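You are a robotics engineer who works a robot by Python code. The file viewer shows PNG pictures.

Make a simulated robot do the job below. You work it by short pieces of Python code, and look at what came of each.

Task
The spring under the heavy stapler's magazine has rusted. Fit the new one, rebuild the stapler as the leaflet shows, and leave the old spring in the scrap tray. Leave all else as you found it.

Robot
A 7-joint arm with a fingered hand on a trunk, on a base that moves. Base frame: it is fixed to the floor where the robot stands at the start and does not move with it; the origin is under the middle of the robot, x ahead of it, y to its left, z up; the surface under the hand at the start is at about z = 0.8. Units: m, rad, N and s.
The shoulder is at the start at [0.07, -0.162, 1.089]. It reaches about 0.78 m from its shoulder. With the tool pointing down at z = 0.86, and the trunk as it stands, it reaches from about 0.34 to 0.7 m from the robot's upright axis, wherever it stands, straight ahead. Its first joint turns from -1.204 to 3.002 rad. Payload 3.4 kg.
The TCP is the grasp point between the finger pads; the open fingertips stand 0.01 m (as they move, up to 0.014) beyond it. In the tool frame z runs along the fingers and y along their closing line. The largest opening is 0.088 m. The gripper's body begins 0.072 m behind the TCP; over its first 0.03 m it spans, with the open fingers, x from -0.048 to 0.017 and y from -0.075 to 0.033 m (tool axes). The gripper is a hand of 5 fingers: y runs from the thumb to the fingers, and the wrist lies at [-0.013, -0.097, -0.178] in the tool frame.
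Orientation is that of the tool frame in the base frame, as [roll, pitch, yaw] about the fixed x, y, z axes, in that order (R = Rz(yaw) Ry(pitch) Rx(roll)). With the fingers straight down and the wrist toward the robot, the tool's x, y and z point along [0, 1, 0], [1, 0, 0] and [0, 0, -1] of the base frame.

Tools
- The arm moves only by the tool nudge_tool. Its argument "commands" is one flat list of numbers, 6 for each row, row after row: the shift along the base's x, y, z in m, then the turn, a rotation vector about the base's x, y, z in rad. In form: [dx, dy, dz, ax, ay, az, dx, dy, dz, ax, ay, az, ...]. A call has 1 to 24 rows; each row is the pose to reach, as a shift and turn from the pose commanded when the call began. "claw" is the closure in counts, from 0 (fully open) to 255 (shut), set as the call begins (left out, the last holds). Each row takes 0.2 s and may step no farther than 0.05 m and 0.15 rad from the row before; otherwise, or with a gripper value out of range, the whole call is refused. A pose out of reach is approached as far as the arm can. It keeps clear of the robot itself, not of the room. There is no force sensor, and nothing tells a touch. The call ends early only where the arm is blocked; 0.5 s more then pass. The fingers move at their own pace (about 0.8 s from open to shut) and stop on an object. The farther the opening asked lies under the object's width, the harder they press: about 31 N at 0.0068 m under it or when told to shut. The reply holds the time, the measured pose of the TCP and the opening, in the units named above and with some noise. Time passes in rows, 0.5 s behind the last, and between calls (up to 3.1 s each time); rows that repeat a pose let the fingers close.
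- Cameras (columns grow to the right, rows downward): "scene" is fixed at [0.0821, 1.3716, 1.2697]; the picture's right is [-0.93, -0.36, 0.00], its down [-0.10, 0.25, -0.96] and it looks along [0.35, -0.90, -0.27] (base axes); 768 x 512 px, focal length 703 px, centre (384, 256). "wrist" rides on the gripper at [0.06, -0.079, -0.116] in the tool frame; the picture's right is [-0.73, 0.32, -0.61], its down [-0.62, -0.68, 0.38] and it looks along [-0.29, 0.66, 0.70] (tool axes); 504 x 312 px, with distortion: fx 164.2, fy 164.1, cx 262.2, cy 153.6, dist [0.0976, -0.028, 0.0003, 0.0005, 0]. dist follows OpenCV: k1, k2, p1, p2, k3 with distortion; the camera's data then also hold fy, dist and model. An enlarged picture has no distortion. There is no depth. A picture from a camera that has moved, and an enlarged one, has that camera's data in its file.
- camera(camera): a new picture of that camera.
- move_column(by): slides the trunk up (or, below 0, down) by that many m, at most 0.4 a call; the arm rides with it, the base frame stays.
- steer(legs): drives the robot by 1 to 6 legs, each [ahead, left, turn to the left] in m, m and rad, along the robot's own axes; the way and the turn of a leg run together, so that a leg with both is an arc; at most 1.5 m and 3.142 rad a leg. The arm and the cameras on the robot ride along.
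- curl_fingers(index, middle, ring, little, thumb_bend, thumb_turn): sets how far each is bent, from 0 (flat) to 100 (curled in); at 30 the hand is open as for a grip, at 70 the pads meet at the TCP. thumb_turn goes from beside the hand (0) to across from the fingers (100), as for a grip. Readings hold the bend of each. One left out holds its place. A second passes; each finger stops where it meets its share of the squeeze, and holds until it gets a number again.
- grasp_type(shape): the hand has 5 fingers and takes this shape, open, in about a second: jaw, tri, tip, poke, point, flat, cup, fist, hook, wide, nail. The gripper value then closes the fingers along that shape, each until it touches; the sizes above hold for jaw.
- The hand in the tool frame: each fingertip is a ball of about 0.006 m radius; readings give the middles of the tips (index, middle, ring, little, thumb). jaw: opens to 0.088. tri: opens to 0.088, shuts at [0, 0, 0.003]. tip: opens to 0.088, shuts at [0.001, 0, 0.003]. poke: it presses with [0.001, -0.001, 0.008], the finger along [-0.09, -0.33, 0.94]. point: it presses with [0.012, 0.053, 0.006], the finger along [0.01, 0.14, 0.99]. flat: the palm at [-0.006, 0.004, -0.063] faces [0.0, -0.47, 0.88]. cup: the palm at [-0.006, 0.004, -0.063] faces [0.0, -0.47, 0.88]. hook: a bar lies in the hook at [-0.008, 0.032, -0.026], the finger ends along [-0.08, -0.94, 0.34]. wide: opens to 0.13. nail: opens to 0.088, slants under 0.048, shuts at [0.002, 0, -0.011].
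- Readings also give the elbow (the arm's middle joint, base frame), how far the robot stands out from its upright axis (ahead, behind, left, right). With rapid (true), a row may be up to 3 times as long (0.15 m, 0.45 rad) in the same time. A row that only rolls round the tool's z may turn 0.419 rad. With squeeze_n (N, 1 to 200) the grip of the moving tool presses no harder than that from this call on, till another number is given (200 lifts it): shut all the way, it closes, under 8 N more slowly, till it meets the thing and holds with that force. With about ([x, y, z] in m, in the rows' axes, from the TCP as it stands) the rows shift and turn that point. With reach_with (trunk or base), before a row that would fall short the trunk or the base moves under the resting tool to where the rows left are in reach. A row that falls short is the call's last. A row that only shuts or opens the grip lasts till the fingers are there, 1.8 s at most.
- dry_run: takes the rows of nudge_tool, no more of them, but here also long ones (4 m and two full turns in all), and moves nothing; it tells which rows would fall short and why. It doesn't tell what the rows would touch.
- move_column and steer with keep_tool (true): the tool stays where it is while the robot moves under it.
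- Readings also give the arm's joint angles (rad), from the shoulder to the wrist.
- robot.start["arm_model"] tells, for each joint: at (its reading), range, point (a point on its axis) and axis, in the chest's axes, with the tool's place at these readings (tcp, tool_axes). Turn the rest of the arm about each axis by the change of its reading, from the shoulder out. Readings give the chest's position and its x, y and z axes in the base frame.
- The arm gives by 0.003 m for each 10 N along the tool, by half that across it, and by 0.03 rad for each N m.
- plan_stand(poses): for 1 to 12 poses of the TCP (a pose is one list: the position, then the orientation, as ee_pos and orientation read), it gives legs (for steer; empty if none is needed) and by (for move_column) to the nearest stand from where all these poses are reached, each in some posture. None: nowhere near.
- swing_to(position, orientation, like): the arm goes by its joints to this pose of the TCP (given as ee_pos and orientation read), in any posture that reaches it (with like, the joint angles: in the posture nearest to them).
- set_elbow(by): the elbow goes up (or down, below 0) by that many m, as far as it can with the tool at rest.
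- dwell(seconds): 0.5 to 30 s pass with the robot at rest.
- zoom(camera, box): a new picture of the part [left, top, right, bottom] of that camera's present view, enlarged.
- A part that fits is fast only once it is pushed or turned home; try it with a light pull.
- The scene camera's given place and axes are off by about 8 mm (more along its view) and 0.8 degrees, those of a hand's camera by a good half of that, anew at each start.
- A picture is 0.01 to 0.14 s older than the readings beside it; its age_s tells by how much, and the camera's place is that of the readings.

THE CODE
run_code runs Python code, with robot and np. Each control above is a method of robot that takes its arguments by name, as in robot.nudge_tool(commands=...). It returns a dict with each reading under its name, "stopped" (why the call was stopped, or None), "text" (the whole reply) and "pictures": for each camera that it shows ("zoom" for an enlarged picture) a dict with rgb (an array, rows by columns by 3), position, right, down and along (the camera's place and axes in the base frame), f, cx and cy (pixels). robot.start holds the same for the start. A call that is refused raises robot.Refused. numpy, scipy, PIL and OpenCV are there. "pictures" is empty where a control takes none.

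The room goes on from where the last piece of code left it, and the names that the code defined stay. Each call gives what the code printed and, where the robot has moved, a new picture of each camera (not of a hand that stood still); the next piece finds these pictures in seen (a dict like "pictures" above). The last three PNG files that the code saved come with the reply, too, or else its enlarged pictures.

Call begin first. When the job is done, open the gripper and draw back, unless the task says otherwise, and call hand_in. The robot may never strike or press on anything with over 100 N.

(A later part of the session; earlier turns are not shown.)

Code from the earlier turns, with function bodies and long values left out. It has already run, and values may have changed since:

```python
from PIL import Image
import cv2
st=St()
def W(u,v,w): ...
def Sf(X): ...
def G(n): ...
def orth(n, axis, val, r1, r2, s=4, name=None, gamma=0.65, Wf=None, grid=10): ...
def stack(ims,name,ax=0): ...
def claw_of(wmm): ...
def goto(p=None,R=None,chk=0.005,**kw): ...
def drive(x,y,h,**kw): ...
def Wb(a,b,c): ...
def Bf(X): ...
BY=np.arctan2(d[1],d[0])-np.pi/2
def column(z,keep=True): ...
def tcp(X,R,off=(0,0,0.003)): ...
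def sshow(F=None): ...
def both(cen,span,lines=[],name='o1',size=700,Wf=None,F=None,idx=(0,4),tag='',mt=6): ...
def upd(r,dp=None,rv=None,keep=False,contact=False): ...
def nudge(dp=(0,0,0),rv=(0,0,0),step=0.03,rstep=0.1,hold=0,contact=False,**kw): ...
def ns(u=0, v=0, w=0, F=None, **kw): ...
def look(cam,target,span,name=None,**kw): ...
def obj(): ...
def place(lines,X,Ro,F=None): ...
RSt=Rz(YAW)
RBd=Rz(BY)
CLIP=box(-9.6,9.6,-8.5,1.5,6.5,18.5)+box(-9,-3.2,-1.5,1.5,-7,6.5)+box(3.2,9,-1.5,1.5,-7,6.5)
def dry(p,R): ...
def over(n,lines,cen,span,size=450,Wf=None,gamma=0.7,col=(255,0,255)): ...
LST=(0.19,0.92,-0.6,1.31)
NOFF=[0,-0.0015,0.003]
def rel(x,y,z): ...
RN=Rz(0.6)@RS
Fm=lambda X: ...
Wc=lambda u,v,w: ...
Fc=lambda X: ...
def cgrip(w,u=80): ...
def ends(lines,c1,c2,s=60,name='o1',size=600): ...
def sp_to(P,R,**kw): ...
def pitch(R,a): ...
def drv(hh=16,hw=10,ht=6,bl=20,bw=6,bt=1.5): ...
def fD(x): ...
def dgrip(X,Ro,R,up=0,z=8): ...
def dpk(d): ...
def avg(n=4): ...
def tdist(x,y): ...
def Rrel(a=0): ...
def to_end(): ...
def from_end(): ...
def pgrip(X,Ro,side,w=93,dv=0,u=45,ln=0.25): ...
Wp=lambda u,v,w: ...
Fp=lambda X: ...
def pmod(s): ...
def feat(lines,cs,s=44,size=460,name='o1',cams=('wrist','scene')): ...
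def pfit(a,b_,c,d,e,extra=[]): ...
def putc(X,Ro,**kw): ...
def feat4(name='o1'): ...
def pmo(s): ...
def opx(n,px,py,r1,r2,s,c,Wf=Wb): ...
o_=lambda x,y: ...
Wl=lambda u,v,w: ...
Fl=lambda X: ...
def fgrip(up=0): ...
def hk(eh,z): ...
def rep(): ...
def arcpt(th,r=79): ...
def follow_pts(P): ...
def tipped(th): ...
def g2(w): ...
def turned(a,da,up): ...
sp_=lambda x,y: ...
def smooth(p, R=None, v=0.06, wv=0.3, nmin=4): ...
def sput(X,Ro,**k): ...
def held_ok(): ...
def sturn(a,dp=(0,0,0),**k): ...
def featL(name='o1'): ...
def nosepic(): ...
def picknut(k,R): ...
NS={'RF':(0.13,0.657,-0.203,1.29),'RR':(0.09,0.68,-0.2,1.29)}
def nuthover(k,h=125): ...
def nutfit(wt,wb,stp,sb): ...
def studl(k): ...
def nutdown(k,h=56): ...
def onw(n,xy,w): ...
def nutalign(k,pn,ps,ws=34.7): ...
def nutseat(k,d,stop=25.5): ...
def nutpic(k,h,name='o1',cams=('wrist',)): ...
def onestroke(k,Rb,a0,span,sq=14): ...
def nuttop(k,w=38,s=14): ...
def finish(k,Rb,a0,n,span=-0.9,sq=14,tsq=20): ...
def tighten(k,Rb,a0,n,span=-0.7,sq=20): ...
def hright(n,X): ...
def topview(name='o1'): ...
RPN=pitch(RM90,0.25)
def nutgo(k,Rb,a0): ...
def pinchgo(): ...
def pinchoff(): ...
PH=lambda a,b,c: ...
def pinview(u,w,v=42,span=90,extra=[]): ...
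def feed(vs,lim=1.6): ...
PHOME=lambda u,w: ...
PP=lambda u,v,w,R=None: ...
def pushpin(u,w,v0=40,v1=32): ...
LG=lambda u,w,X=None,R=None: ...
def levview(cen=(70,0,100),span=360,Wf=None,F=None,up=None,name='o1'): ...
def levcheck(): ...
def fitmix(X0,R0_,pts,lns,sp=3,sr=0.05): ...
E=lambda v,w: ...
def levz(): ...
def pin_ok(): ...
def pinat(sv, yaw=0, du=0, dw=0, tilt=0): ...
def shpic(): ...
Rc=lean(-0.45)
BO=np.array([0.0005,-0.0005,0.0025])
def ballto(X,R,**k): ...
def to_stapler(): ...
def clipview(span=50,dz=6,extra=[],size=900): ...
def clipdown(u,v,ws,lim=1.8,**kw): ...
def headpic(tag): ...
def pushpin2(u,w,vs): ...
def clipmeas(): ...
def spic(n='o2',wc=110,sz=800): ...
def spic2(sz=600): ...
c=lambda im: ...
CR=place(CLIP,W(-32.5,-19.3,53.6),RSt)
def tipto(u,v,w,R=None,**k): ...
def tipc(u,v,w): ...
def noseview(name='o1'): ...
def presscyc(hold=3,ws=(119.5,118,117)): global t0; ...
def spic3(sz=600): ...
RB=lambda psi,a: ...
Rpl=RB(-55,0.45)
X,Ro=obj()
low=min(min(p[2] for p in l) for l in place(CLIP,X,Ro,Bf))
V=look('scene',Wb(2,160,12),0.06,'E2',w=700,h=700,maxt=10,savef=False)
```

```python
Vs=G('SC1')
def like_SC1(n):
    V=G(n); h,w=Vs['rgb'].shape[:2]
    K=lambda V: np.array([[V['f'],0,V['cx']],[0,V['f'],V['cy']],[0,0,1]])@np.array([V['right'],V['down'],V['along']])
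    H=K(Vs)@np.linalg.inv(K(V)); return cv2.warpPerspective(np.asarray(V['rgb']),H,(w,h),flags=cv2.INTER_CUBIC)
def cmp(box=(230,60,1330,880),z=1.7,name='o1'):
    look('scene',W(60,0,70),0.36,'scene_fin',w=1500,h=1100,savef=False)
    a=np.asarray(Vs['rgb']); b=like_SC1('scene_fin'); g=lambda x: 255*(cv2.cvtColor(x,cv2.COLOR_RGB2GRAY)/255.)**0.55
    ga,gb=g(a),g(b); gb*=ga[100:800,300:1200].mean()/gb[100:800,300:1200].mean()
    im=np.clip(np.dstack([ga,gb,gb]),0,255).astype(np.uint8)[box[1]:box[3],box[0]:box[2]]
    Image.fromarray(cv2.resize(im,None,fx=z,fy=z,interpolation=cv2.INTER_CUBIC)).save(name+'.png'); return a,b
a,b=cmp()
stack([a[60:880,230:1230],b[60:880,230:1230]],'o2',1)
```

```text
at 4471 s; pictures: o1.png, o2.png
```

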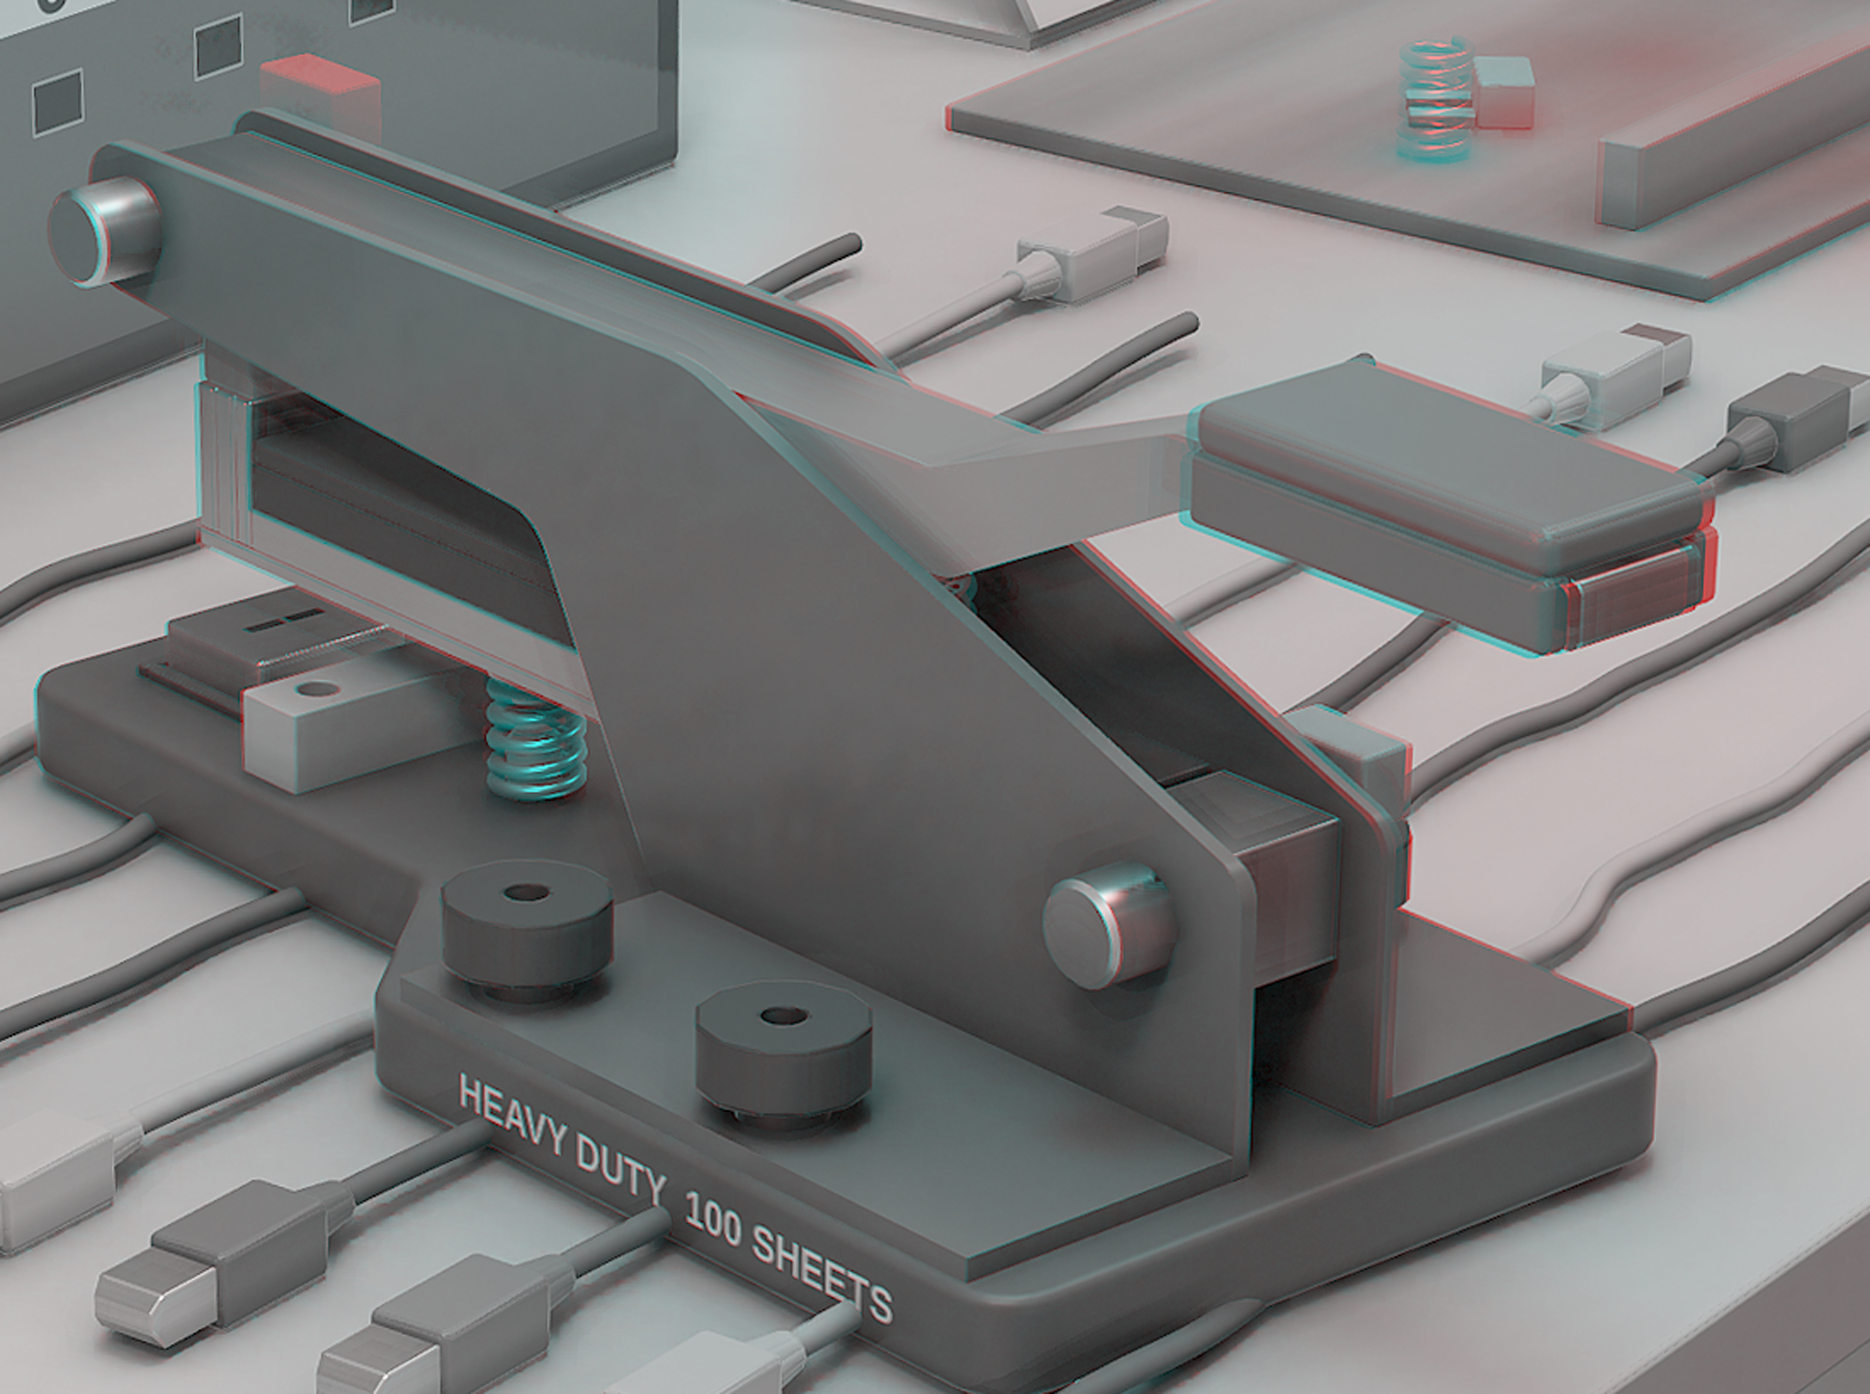

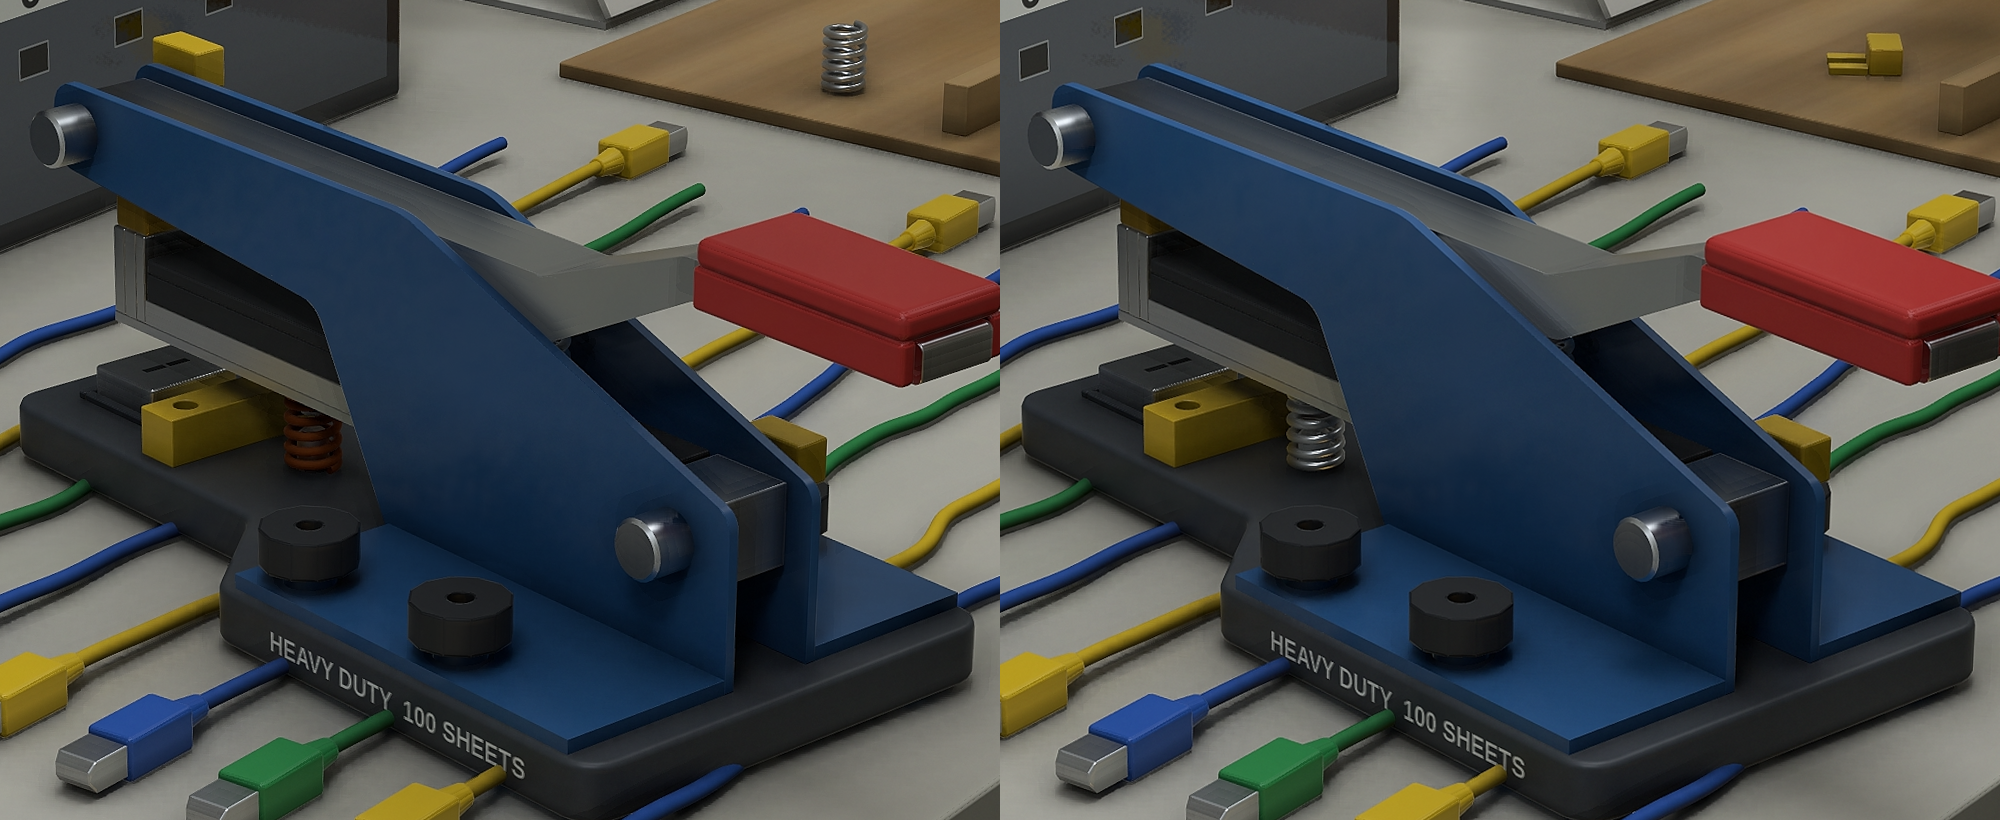

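```python
goto(Wb(-30,170,170),RB(-20,0)); goto(rel(0.50,-0.27,1.05),Rrel(0)); print(st.q)
drive(0.10,0.58,0.0); drive(0.10,0.74,-0.15); column(1.30); drive(0.16,0.80,-0.30); print(st.r['robot x, y, heading'],Sf(st.p),st.q)
print(NS); print(LST); print(NOFF)
```

```text
[ 1.311  1.218 -1.368  2.019  0.974 -1.141  0.906]
[0.1593, 0.7976, -0.304] [ 52.3601 -50.3336 250.1471] [ 1.236  1.21  -1.417  1.993  0.88  -1.052  0.953]
{'RF': (0.13, 0.657, -0.203, 1.29), 'RR': (0.09, 0.68, -0.2, 1.29)}
(0.19, 0.92, -0.6, 1.31)
[0, -0.0015, 0.003]
at 4481 s; pictures: scene, wrist
```

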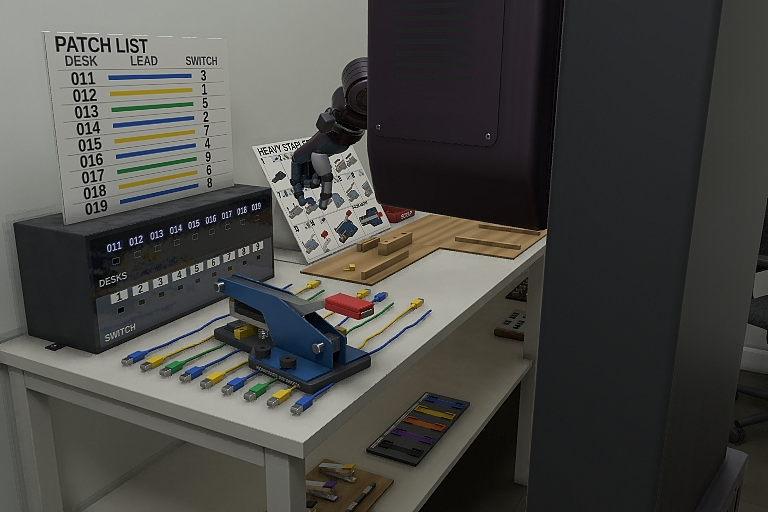

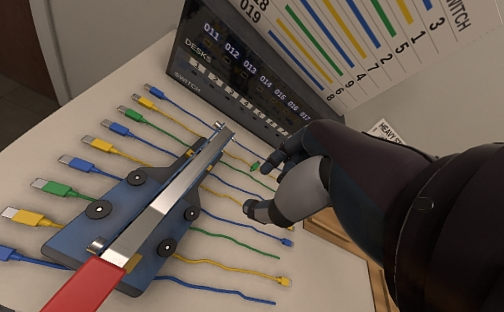

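```python
from scipy.ndimage import gaussian_filter, shift as ndshift
EP={'Lnose':(287,158,10,5),'Rnose':(367,134,9,2),'head':(261,197,7,5),'baseF':(251,480,8,10),'Lrear':(966,690,7,20),'Rrear':(1048,640,5,15),'baseR':(1202,700,8,8),'gauge':(372,485,8,10)}
def edges(show=False):
    look('scene',W(60,0,70),0.36,'scene_fin',w=1500,h=1100,savef=False)
    A=np.asarray(Vs['rgb']).astype(float); B=like_SC1('scene_fin').astype(float); out={}
    for k,(x,y,hw,hh) in EP.items():
        def prof(I,dx):
            P=I[y-hh:y+hh+1,x-hw-14:x+hw+15]; P=ndshift(gaussian_filter(P,(0.7,0.9,0)),(0,-dx,0),order=1,mode='nearest')[:,14:-14]
            g=np.diff(P,axis=1); return g/np.linalg.norm(g)
        a=prof(A,0); ds=np.arange(-11,11.01,0.1); sc=[(a*prof(B,d)).sum() for d in ds]; out[k]=round(float(-ds[int(np.argmax(sc))]/4.55),2)
    print('shift toward +v (mm):',out); return out
edges()
upd(robot.grasp_type(shape='tri'),keep=True)
goto(W(120,0,215),RN); print(st.q)
goto(W(150,0,200),RPN); nudge(claw=claw_of(48),hold=1)
goto(tcp(W(176,0.3,140),RPN,NOFF),RPN); goto(tcp(W(176,0.3,101),RPN,NOFF),RPN,step=0.008,hold=2); sshow()
both((185,0,105),90,[],idx=(0,1,4),size=800)
```

```text
shift toward +v (mm): {'Lnose': 0.44, 'Rnose': -0.46, 'head': 0.53, 'baseF': -0.44, 'Lrear': -0.24, 'Rrear': -0.92, 'baseR': -0.13, 'gauge': -0.44}
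[ 1.239  0.956 -1.442  1.529  1.36  -0.773  0.04 ]
tcp [175.1  -1.7 104.3] idx [183.2 -32.1 103.1] mid [168.5 -32.   99.8] th [176.   28.5 102.5] w 47.5 q [ 1.28  0.18 -2.15  0.63  1.2  -1.21  2.48]
at 4493 s; pictures: scene, wrist, o1.png
```

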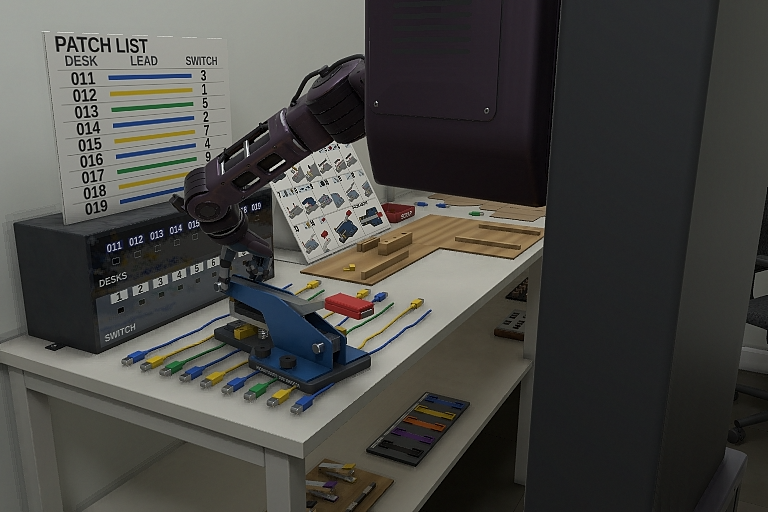

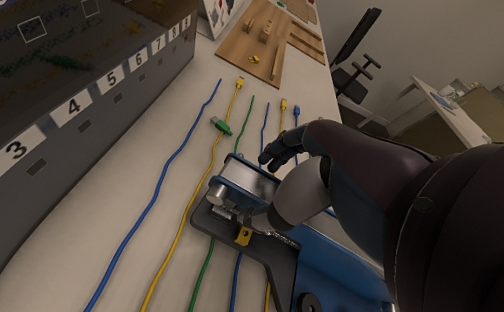

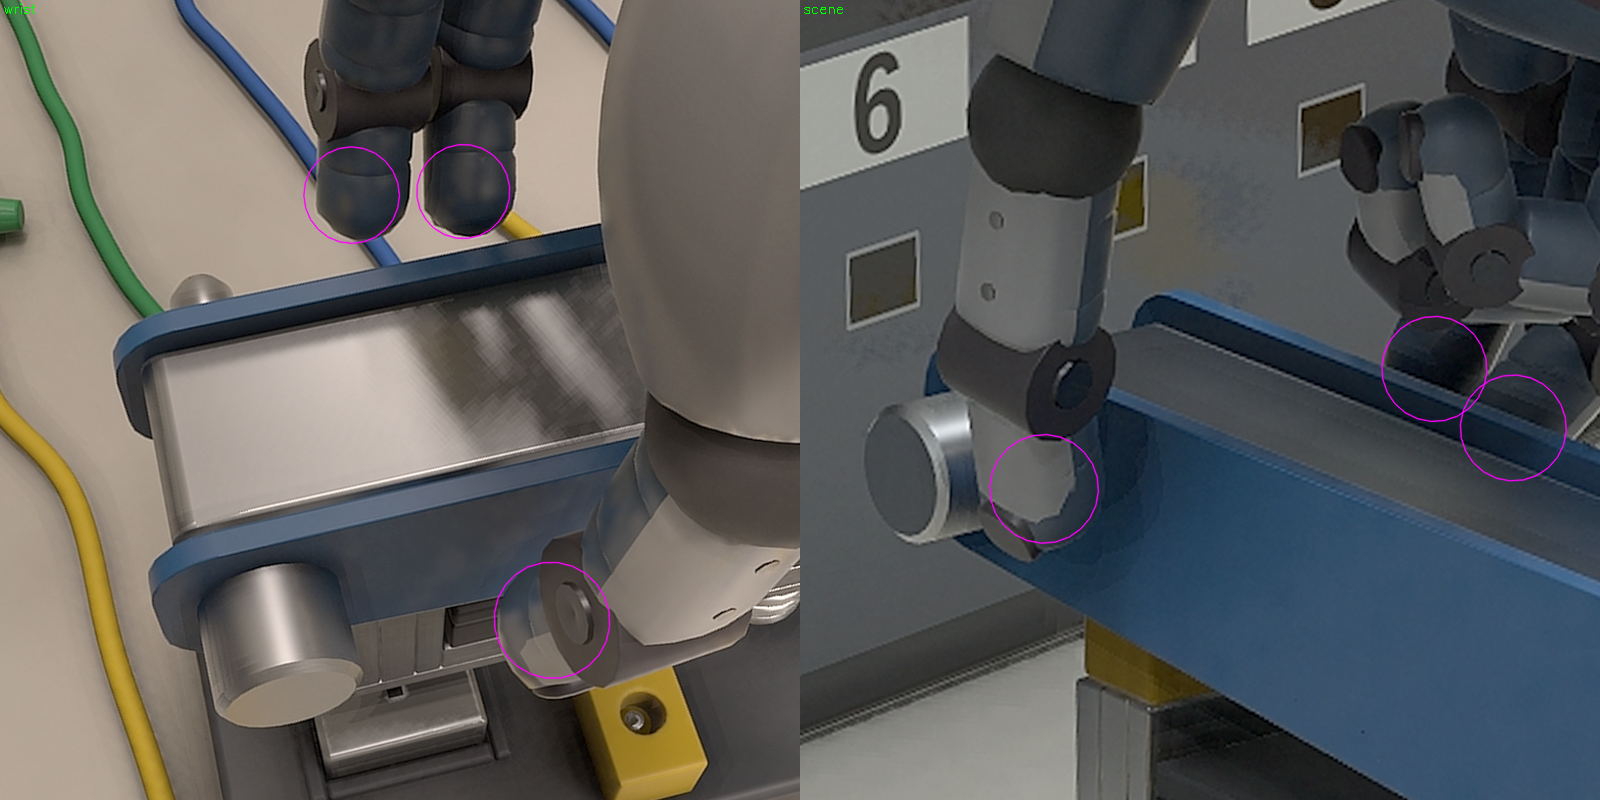

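```python
ns(2,1.2,0,hold=1)
nudge(claw=255,squeeze_n=60,hold=8,contact=True); sshow(); print(st.dev@RSt*1000); edges()
for k in range(2):
    upd(robot.dwell(seconds=12),contact=True,dp=np.zeros(3)); sshow(); edges()
nudge(claw=claw_of(48),hold=4,contact=True); edges()
both((185,0,105),90,[],idx=(0,1,4),size=700)
```

```text
tcp [177.2  -0.3 104.3] idx [188.8 -12.8 101.7] mid [173.7 -13.3  97.1] th [178.   24.4 101.4] w 8.4 q [ 1.27  0.16 -2.14  0.58  1.2  -1.21  2.46]
[-0.0229 -5.8011  1.4918]
shift toward +v (mm): {'Lnose': 0.15, 'Rnose': -0.57, 'head': 0.29, 'baseF': -0.29, 'Lrear': -0.2, 'Rrear': -1.25, 'baseR': -0.11, 'gauge': -0.33}
tcp [177.2  -0.3 104.3] idx [188.8 -12.8 101.7] mid [173.7 -13.3  97.1] th [176.5  24.6 101.3] w 8.4 q [ 1.27  0.16 -2.14  0.58  1.2  -1.21  2.46]
shift toward +v (mm): {'Lnose': 0.42, 'Rnose': -0.31, 'head': 0.57, 'baseF': -0.02, 'Lrear': -0.22, 'Rrear': -1.3, 'baseR': -0.02, 'gauge': -0.13}
tcp [177.2  -0.3 104.3] idx [188.8 -12.8 101.7] mid [173.7 -13.3  97.1] th [176.5  24.6 101.3] w 8.3 q [ 1.27  0.16 -2.14  0.58  1.2  -1.21  2.46]
shift toward +v (mm): {'Lnose': 0.64, 'Rnose': -0.11, 'head': 0.79, 'baseF': 0.2, 'Lrear': -0.22, 'Rrear': -1.32, 'baseR': 0.04, 'gauge': 0.04}
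shift toward +v (mm): {'Lnose': 1.23, 'Rnose': 0.64, 'head': 1.21, 'baseF': 0.24, 'Lrear': -0.26, 'Rrear': -1.14, 'baseR': 0.07, 'gauge': 0.09}
at 4549 s; pictures: scene, wrist, o1.png
```

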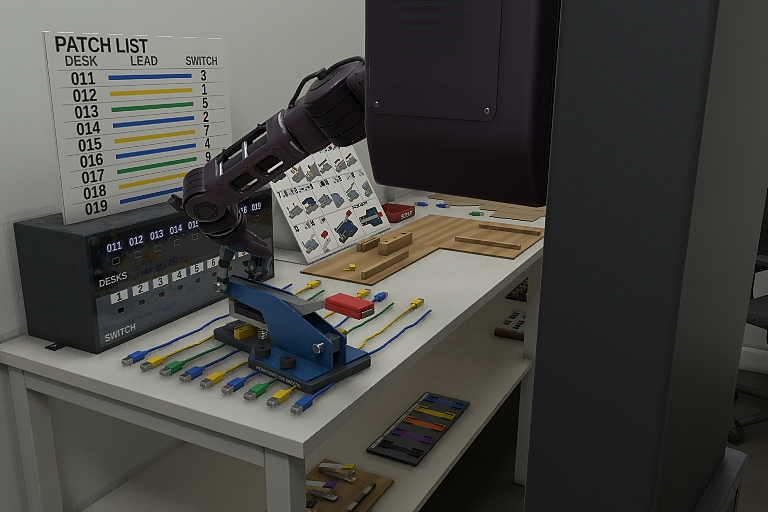

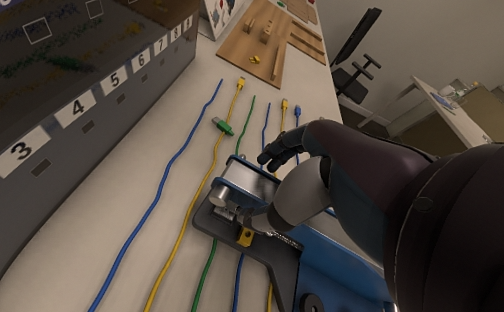

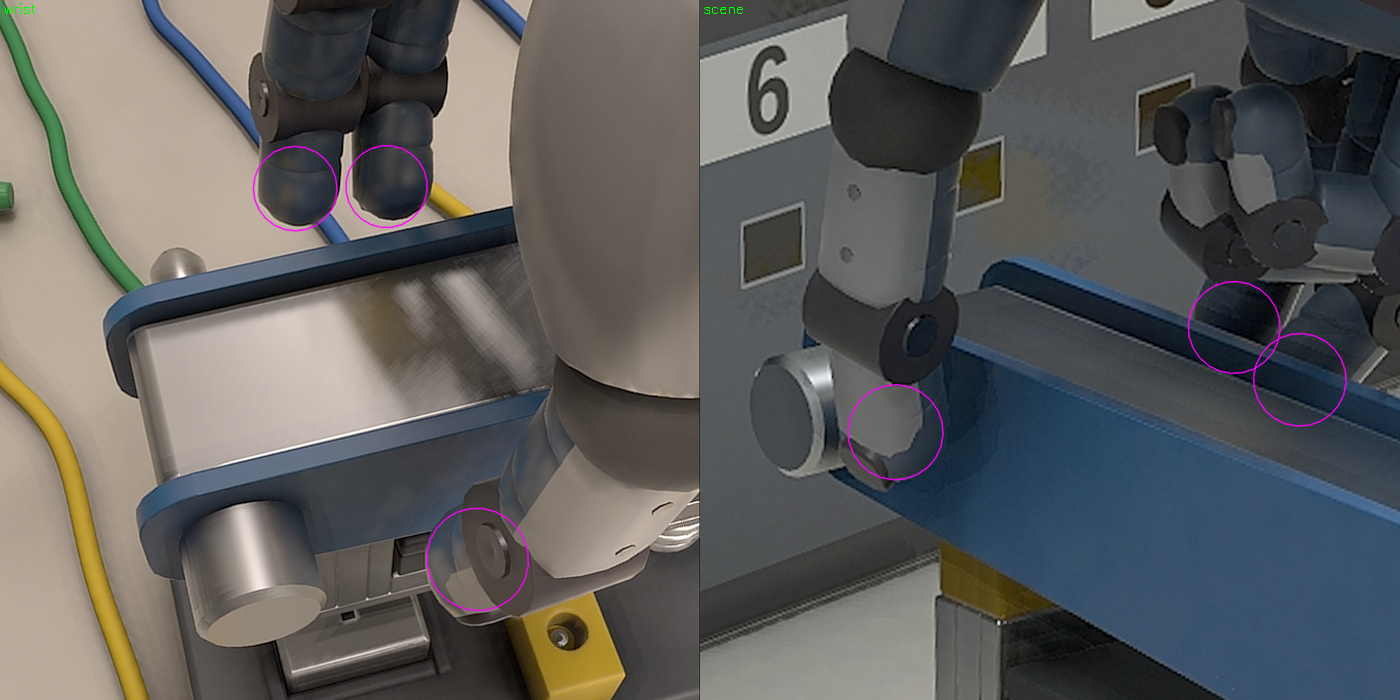

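```python
nudge(hold=1); p=Sf(st.p)
goto(W(p[0],p[1],150),RPN,step=0.012); goto(W(150,0,200),RPN); goto(W(140,0,215),RN)
upd(robot.grasp_type(shape='tip'),keep=True); nudge(claw=claw_of(34),hold=1)
goto(W(225,-22,190),RN); goto(W(232,-22,140),RN,hold=1); edges()
V=look('wrist',W(204,-3,100),0.08,'wrist_f',w=1400,h=1400,maxt=12,savef=False); print('cam',Sf(V['position']).round(1))
a=orth('wrist_f','w',97,(185,225),(-32,32),s=14,grid=5)
def rearpic(sz=600):
    look('scene',W(-32,-5,60),0.07,'scene_finR',w=800,h=800,savef=False); return over('scene_finR',CR[:12],(-32,-5,60),66,sz,W)
stack([a,rearpic(700),spic3(600)],'o1',1)
```

```text
SHORT [-4.7071  1.9144 27.0718] 0.008940773373536081
time_s: 4561.9
ee_pos: [0.7294, 0.361, 0.9677]
orientation: [-3.137, -0.002, 1.812]
grip_width: 0.0329
shape: tip
bend: [54.0, 93.0, 95.0, 96.0, 55.0, 100.0]
fingertips: [[0.0001, 0.0229, 0.0035], [-0.0075, -0.0031, -0.0401], [-0.0211, -0.0061, -0.046], [-0.0309, -0.0076, -0.052], [0.0004, -0.0239, 0.0032]]
joint angles: [1.283, 0.309, -1.655, 0.11, 2.278, -0.866, -1.035]
elbow: [0.4314, 0.475, 1.2161]
out of reach, approached as far as the arm can: row 1 (row 1: the arm is stretched; short by 0.004 m and 0.0 rad)
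joints allow a turn about the tool's z of: [0.0, 0.0]
trunk travel left (down, up): [-0.791, 0.149]
robot x, y, heading: [0.1594, 0.7977, -0.304]
stands out: [0.721, 0.261, 0.261, 0.368]
chest position: [0.1575, 0.7985, 1.3051]
chest axes: [[0.955, -0.2967, -0.0011], [0.2967, 0.955, 0.0019], [0.0005, -0.0022, 1.0]]
Traceback (most recent call last):
  File "code501", line 4, in <module>
    goto(W(225,-22,190),RN); goto(W(232,-22,140),RN,hold=1); edges()
                             ~~~~^^^^^^^^^^^^^^^^^^^^^^^^^^
  File "code29", line 9, in goto
    print('SHORT',(st.p-p)*1000,er); print(r['text']); raise Short()
                                                       ^^^^^^^^^^^^^
Short
at 4562 s; pictures: scene, wrist
```

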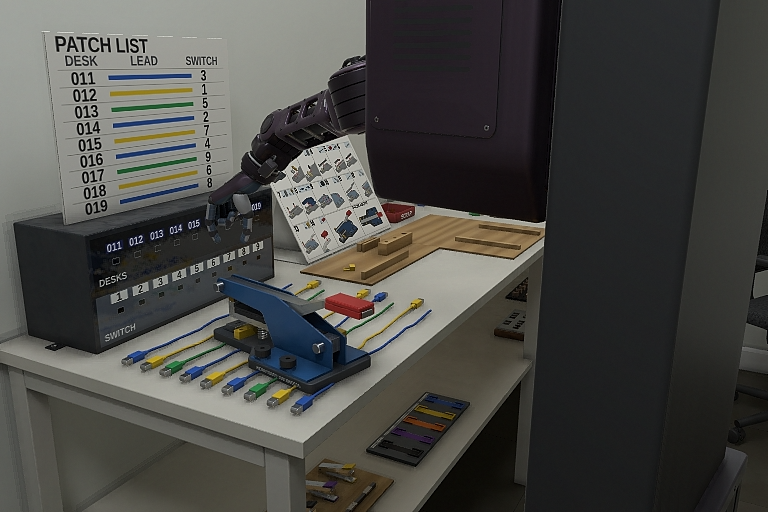

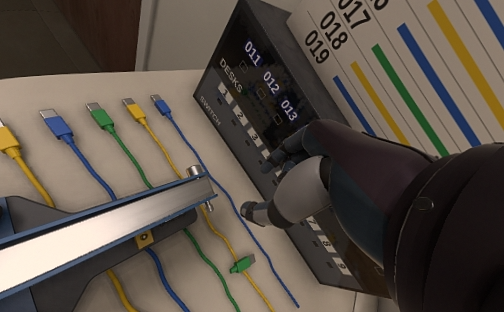

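```python
edges()
V=look('wrist',W(204,-3,100),0.08,'wrist_f',w=1400,h=1400,maxt=12,savef=False); print('cam',Sf(V['position']).round(1))
a=orth('wrist_f','w',97,(185,225),(-32,32),s=14,grid=5)
def rearpic(sz=600):
    look('scene',W(-32,-5,60),0.07,'scene_finR',w=800,h=800,savef=False); return over('scene_finR',CR[:12],(-32,-5,60),66,sz,W)
stack([a,rearpic(700),spic3(600)],'o1',1)
```

```text
shift toward +v (mm): {'Lnose': 1.05, 'Rnose': 0.64, 'head': 1.23, 'baseF': 0.22, 'Lrear': -0.24, 'Rrear': -1.14, 'baseR': 0.07, 'gauge': 0.09}
cam [124.9 -15.6 288.4]
at 4562 s; pictures: o1.png
```

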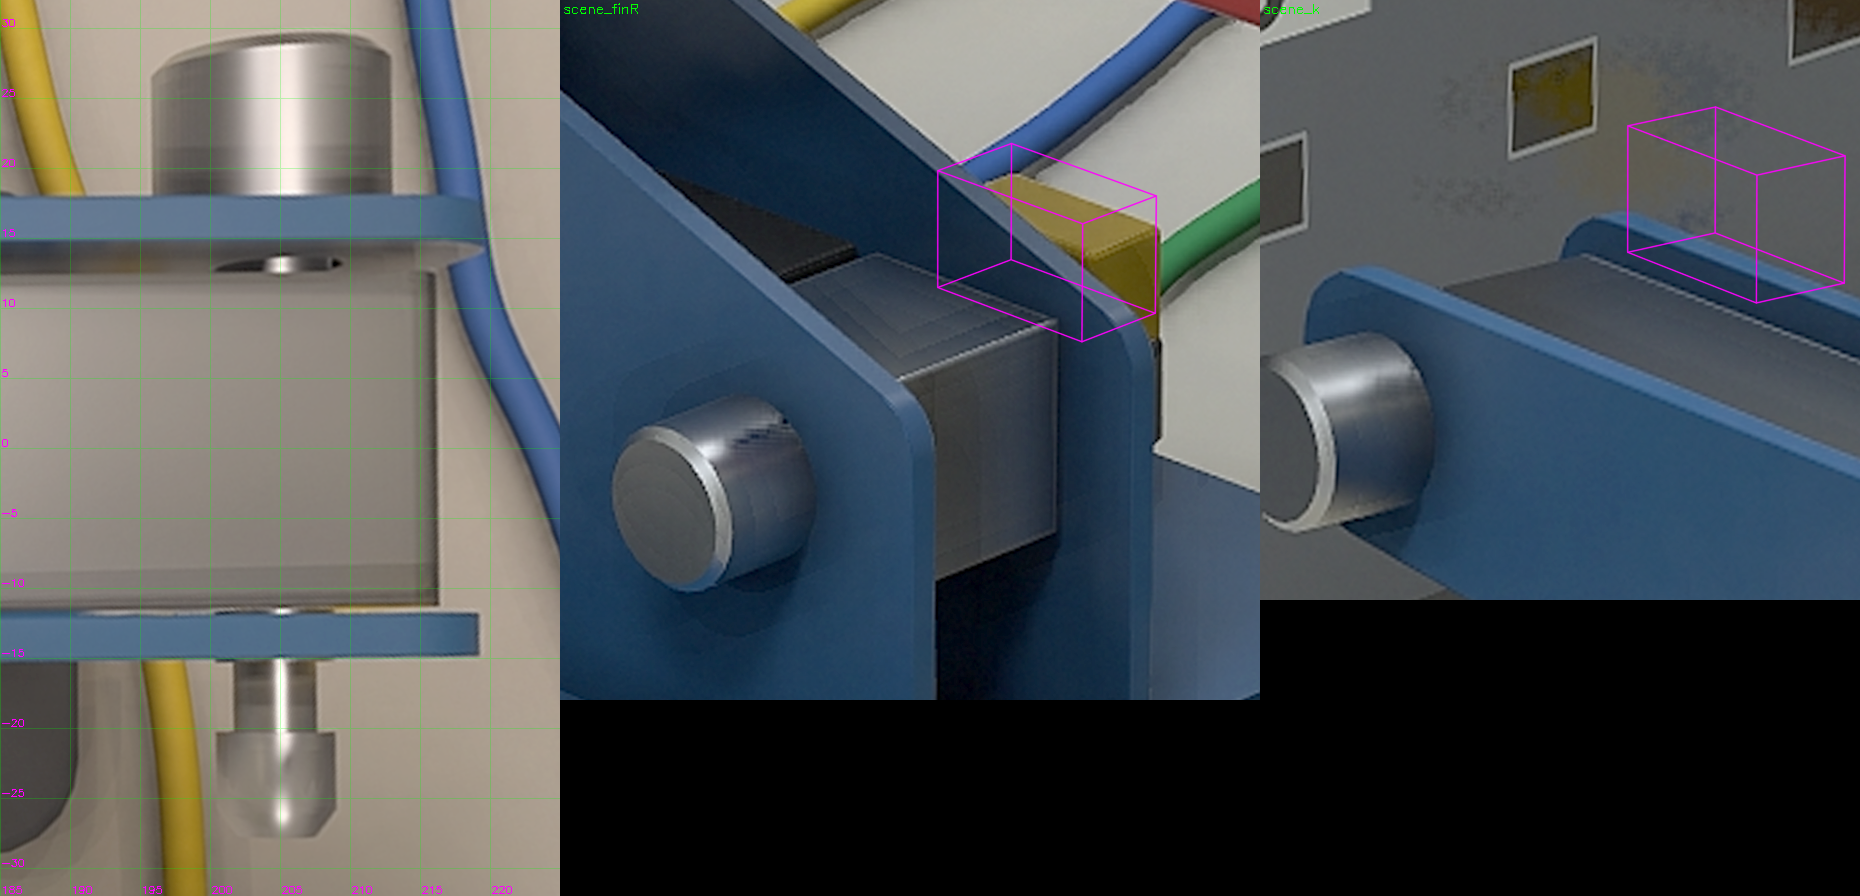

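```python
goto(W(180,-10,200),RN); goto(W(170,-4,150),RN,step=0.015,hold=1)
V=look('wrist',W(110,0,109),0.26,'wrist_tv',w=1700,h=1700,maxt=8,savef=False); print('cam',Sf(V['position']).round(1))
a=orth('wrist_tv','w',109.3,(20,225),(-24,24),s=9,grid=10)
goto(W(130,-4,190),RN); goto(W(90,-20,175),RN,step=0.015,hold=1); print(st.q)
V=look('wrist',W(10,0,70),0.2,'wrist_tv2',w=1700,h=1700,maxt=8,savef=False); print('cam',Sf(V['position']).round(1))
b=orth('wrist_tv2','w',23,(-60,145),(-85,0),s=9,grid=10)
stack([a,b],'o1',0)
```

```text
cam [ 69.3   0.9 271.2]
[ 1.602  0.976 -2.145  1.587  1.506 -0.379  0.11 ]
cam [-11.8 -15.7 297.8]
at 4567 s; pictures: scene, wrist, o1.png
```

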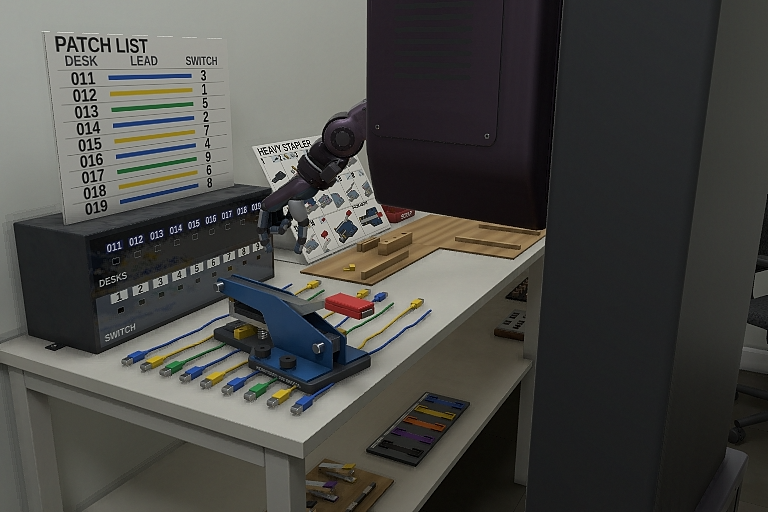

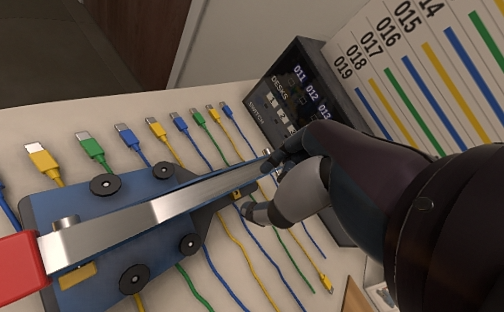

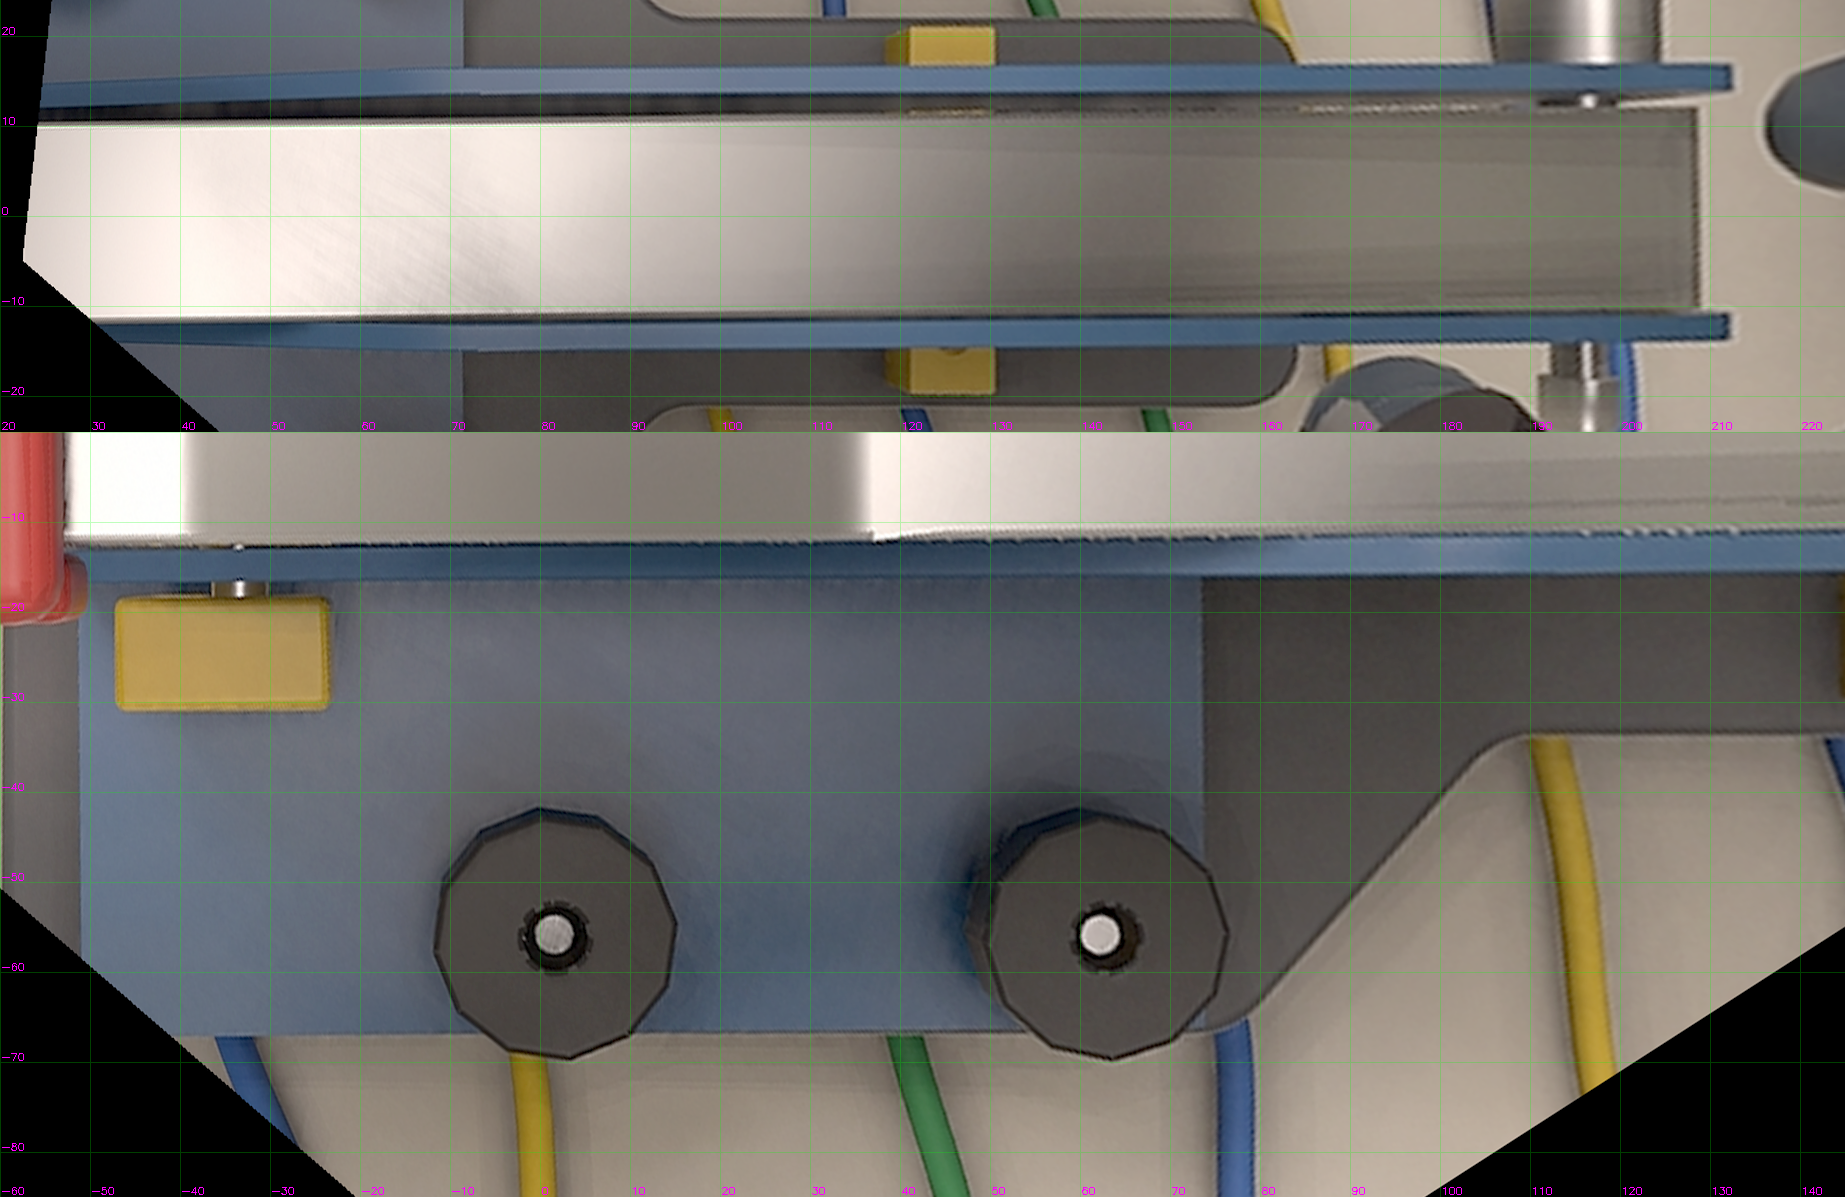

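```python
goto(W(110,-40,210),Rc); drive(0.155,0.75,-0.13,keep_tool=True); column(1.30); print(st.q)
nudge(claw=claw_of(28),squeeze_n=7,hold=1)
goto(PP(20,-65,170,Rc),Rc); goto(PP(-28,-55,115,Rc),Rc); ballto(W(-32.3,-36,88),Rc,step=0.012); ballto(W(-32.3,-26,74),Rc,step=0.005,hold=2); print(st.q)
both((-32,-22,66),60,place(CLIP,W(-32.3,-19.6,50.6),RSt)[:12],size=900,mt=10)
```

```text
[ 1.585  1.319 -2.068  1.787  1.077 -0.365  1.176]
[ 0.923  1.321 -1.955  1.96  -0.471 -0.476  2.505]
at 4578 s; pictures: scene, wrist, o1.png
```

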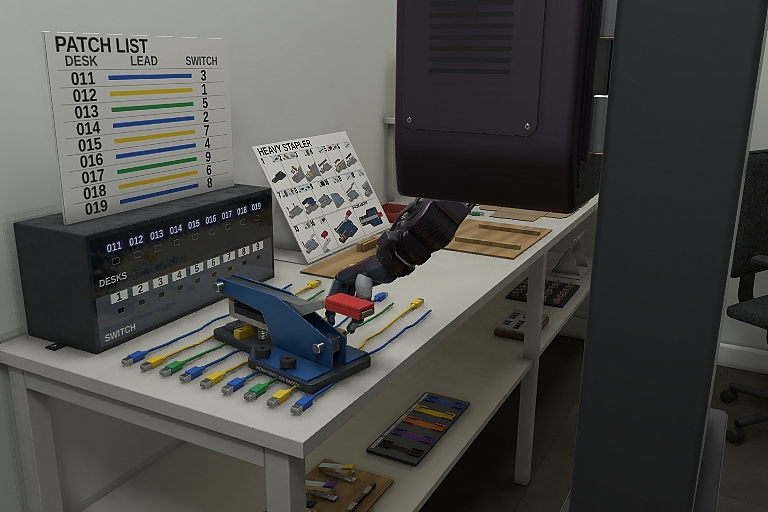

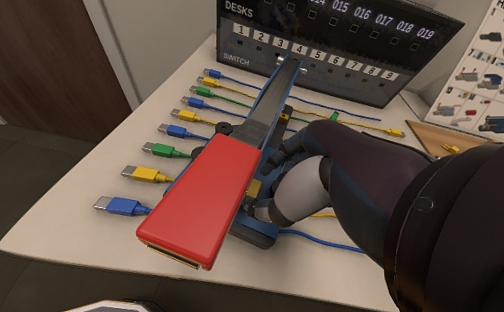

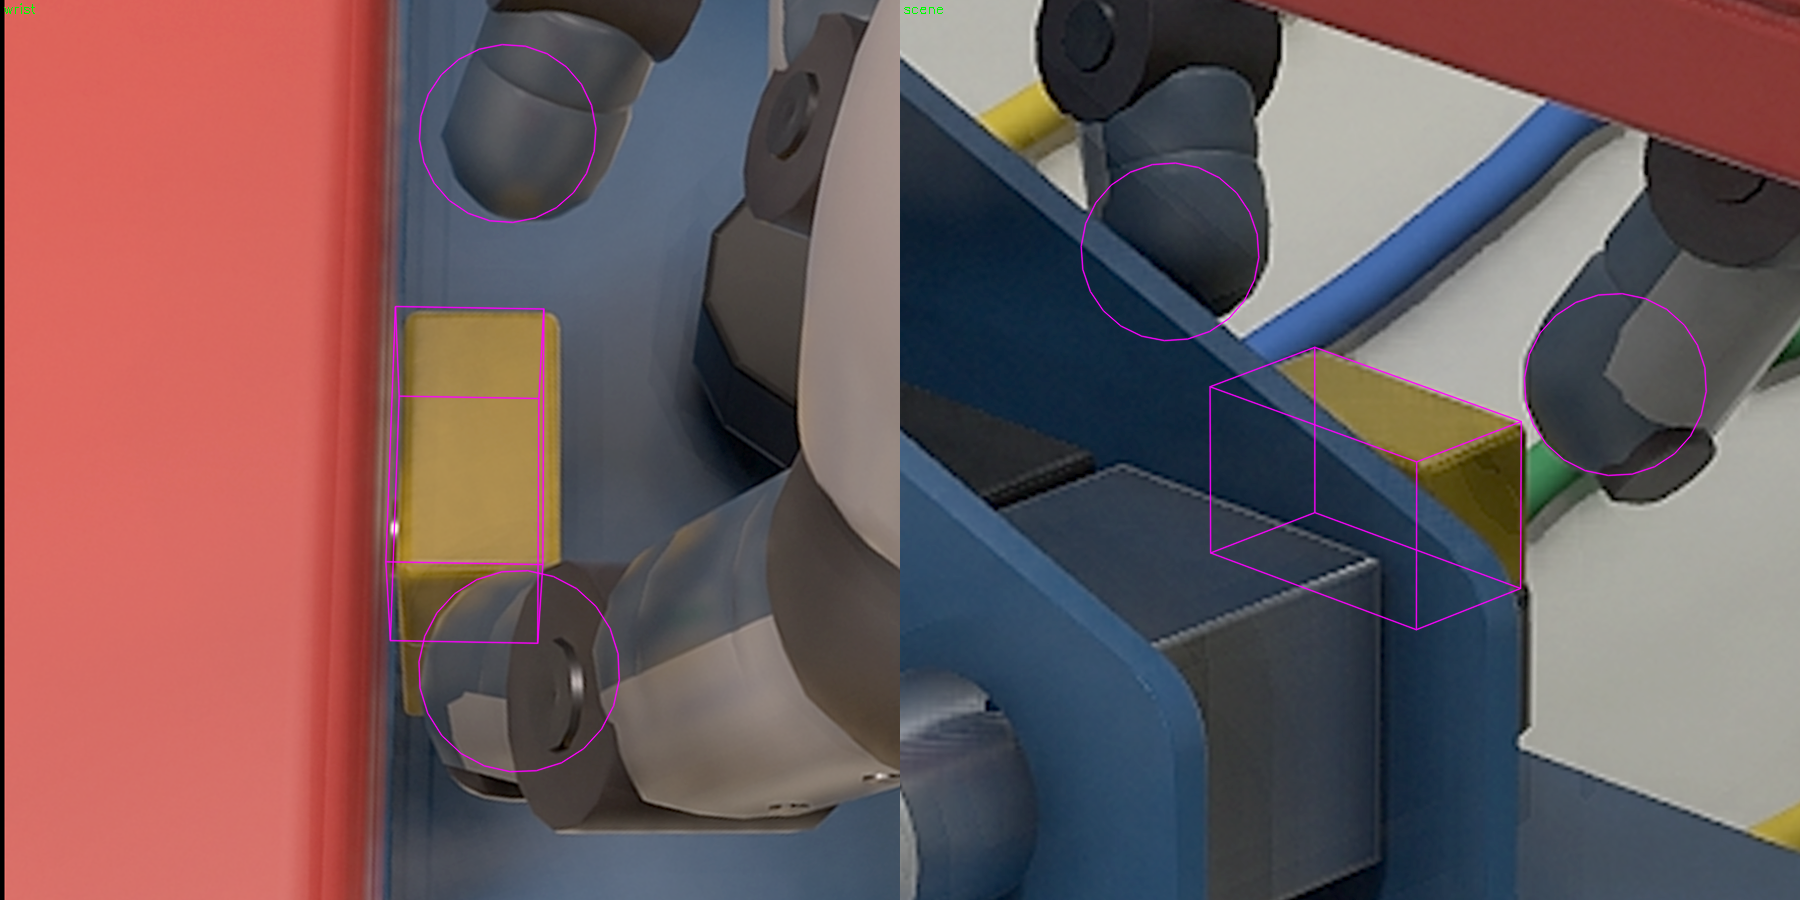

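```python
def rpic(sz=500):
    look('scene',W(-32,-20,64),0.04,'scene_k',w=600,h=600,savef=False); return over('scene_k',place(CLIP,W(-32.5,-19.5,53.3),RSt)[:12],(-32,-20,64),38,sz,W)
ballto(W(-32.3,-23.4,66),Rc,step=0.003,hold=2)
nudge(claw=255,squeeze_n=7,hold=8,contact=True); print((np.array(st.r['fingertips'])[[0,4]]*1000).round(1).tolist(),(st.dev@RSt*1000).round(1))
ims=[rpic()]
for k in range(2):
    ns(0,0,-1.0,step=0.001,hold=2,contact=True); print((np.array(st.r['fingertips'])[[0,4]]*1000).round(1).tolist(),(st.dev@RSt*1000).round(1)); ims.append(rpic())
stack(ims,'o1',1)
```

```text
[[0.2, 12.9, 3.1], [-0.2, -15.4, 1.7]] [-0.1 -0.   0.8]
[[0.2, 12.9, 3.1], [-0.2, -15.4, 1.7]] [0.  0.1 1.7]
[[0.2, 12.9, 3.1], [0.4, -13.5, 2.9]] [ 0.1 -0.2  2. ]
at 4584 s; pictures: scene, wrist, o1.png
```

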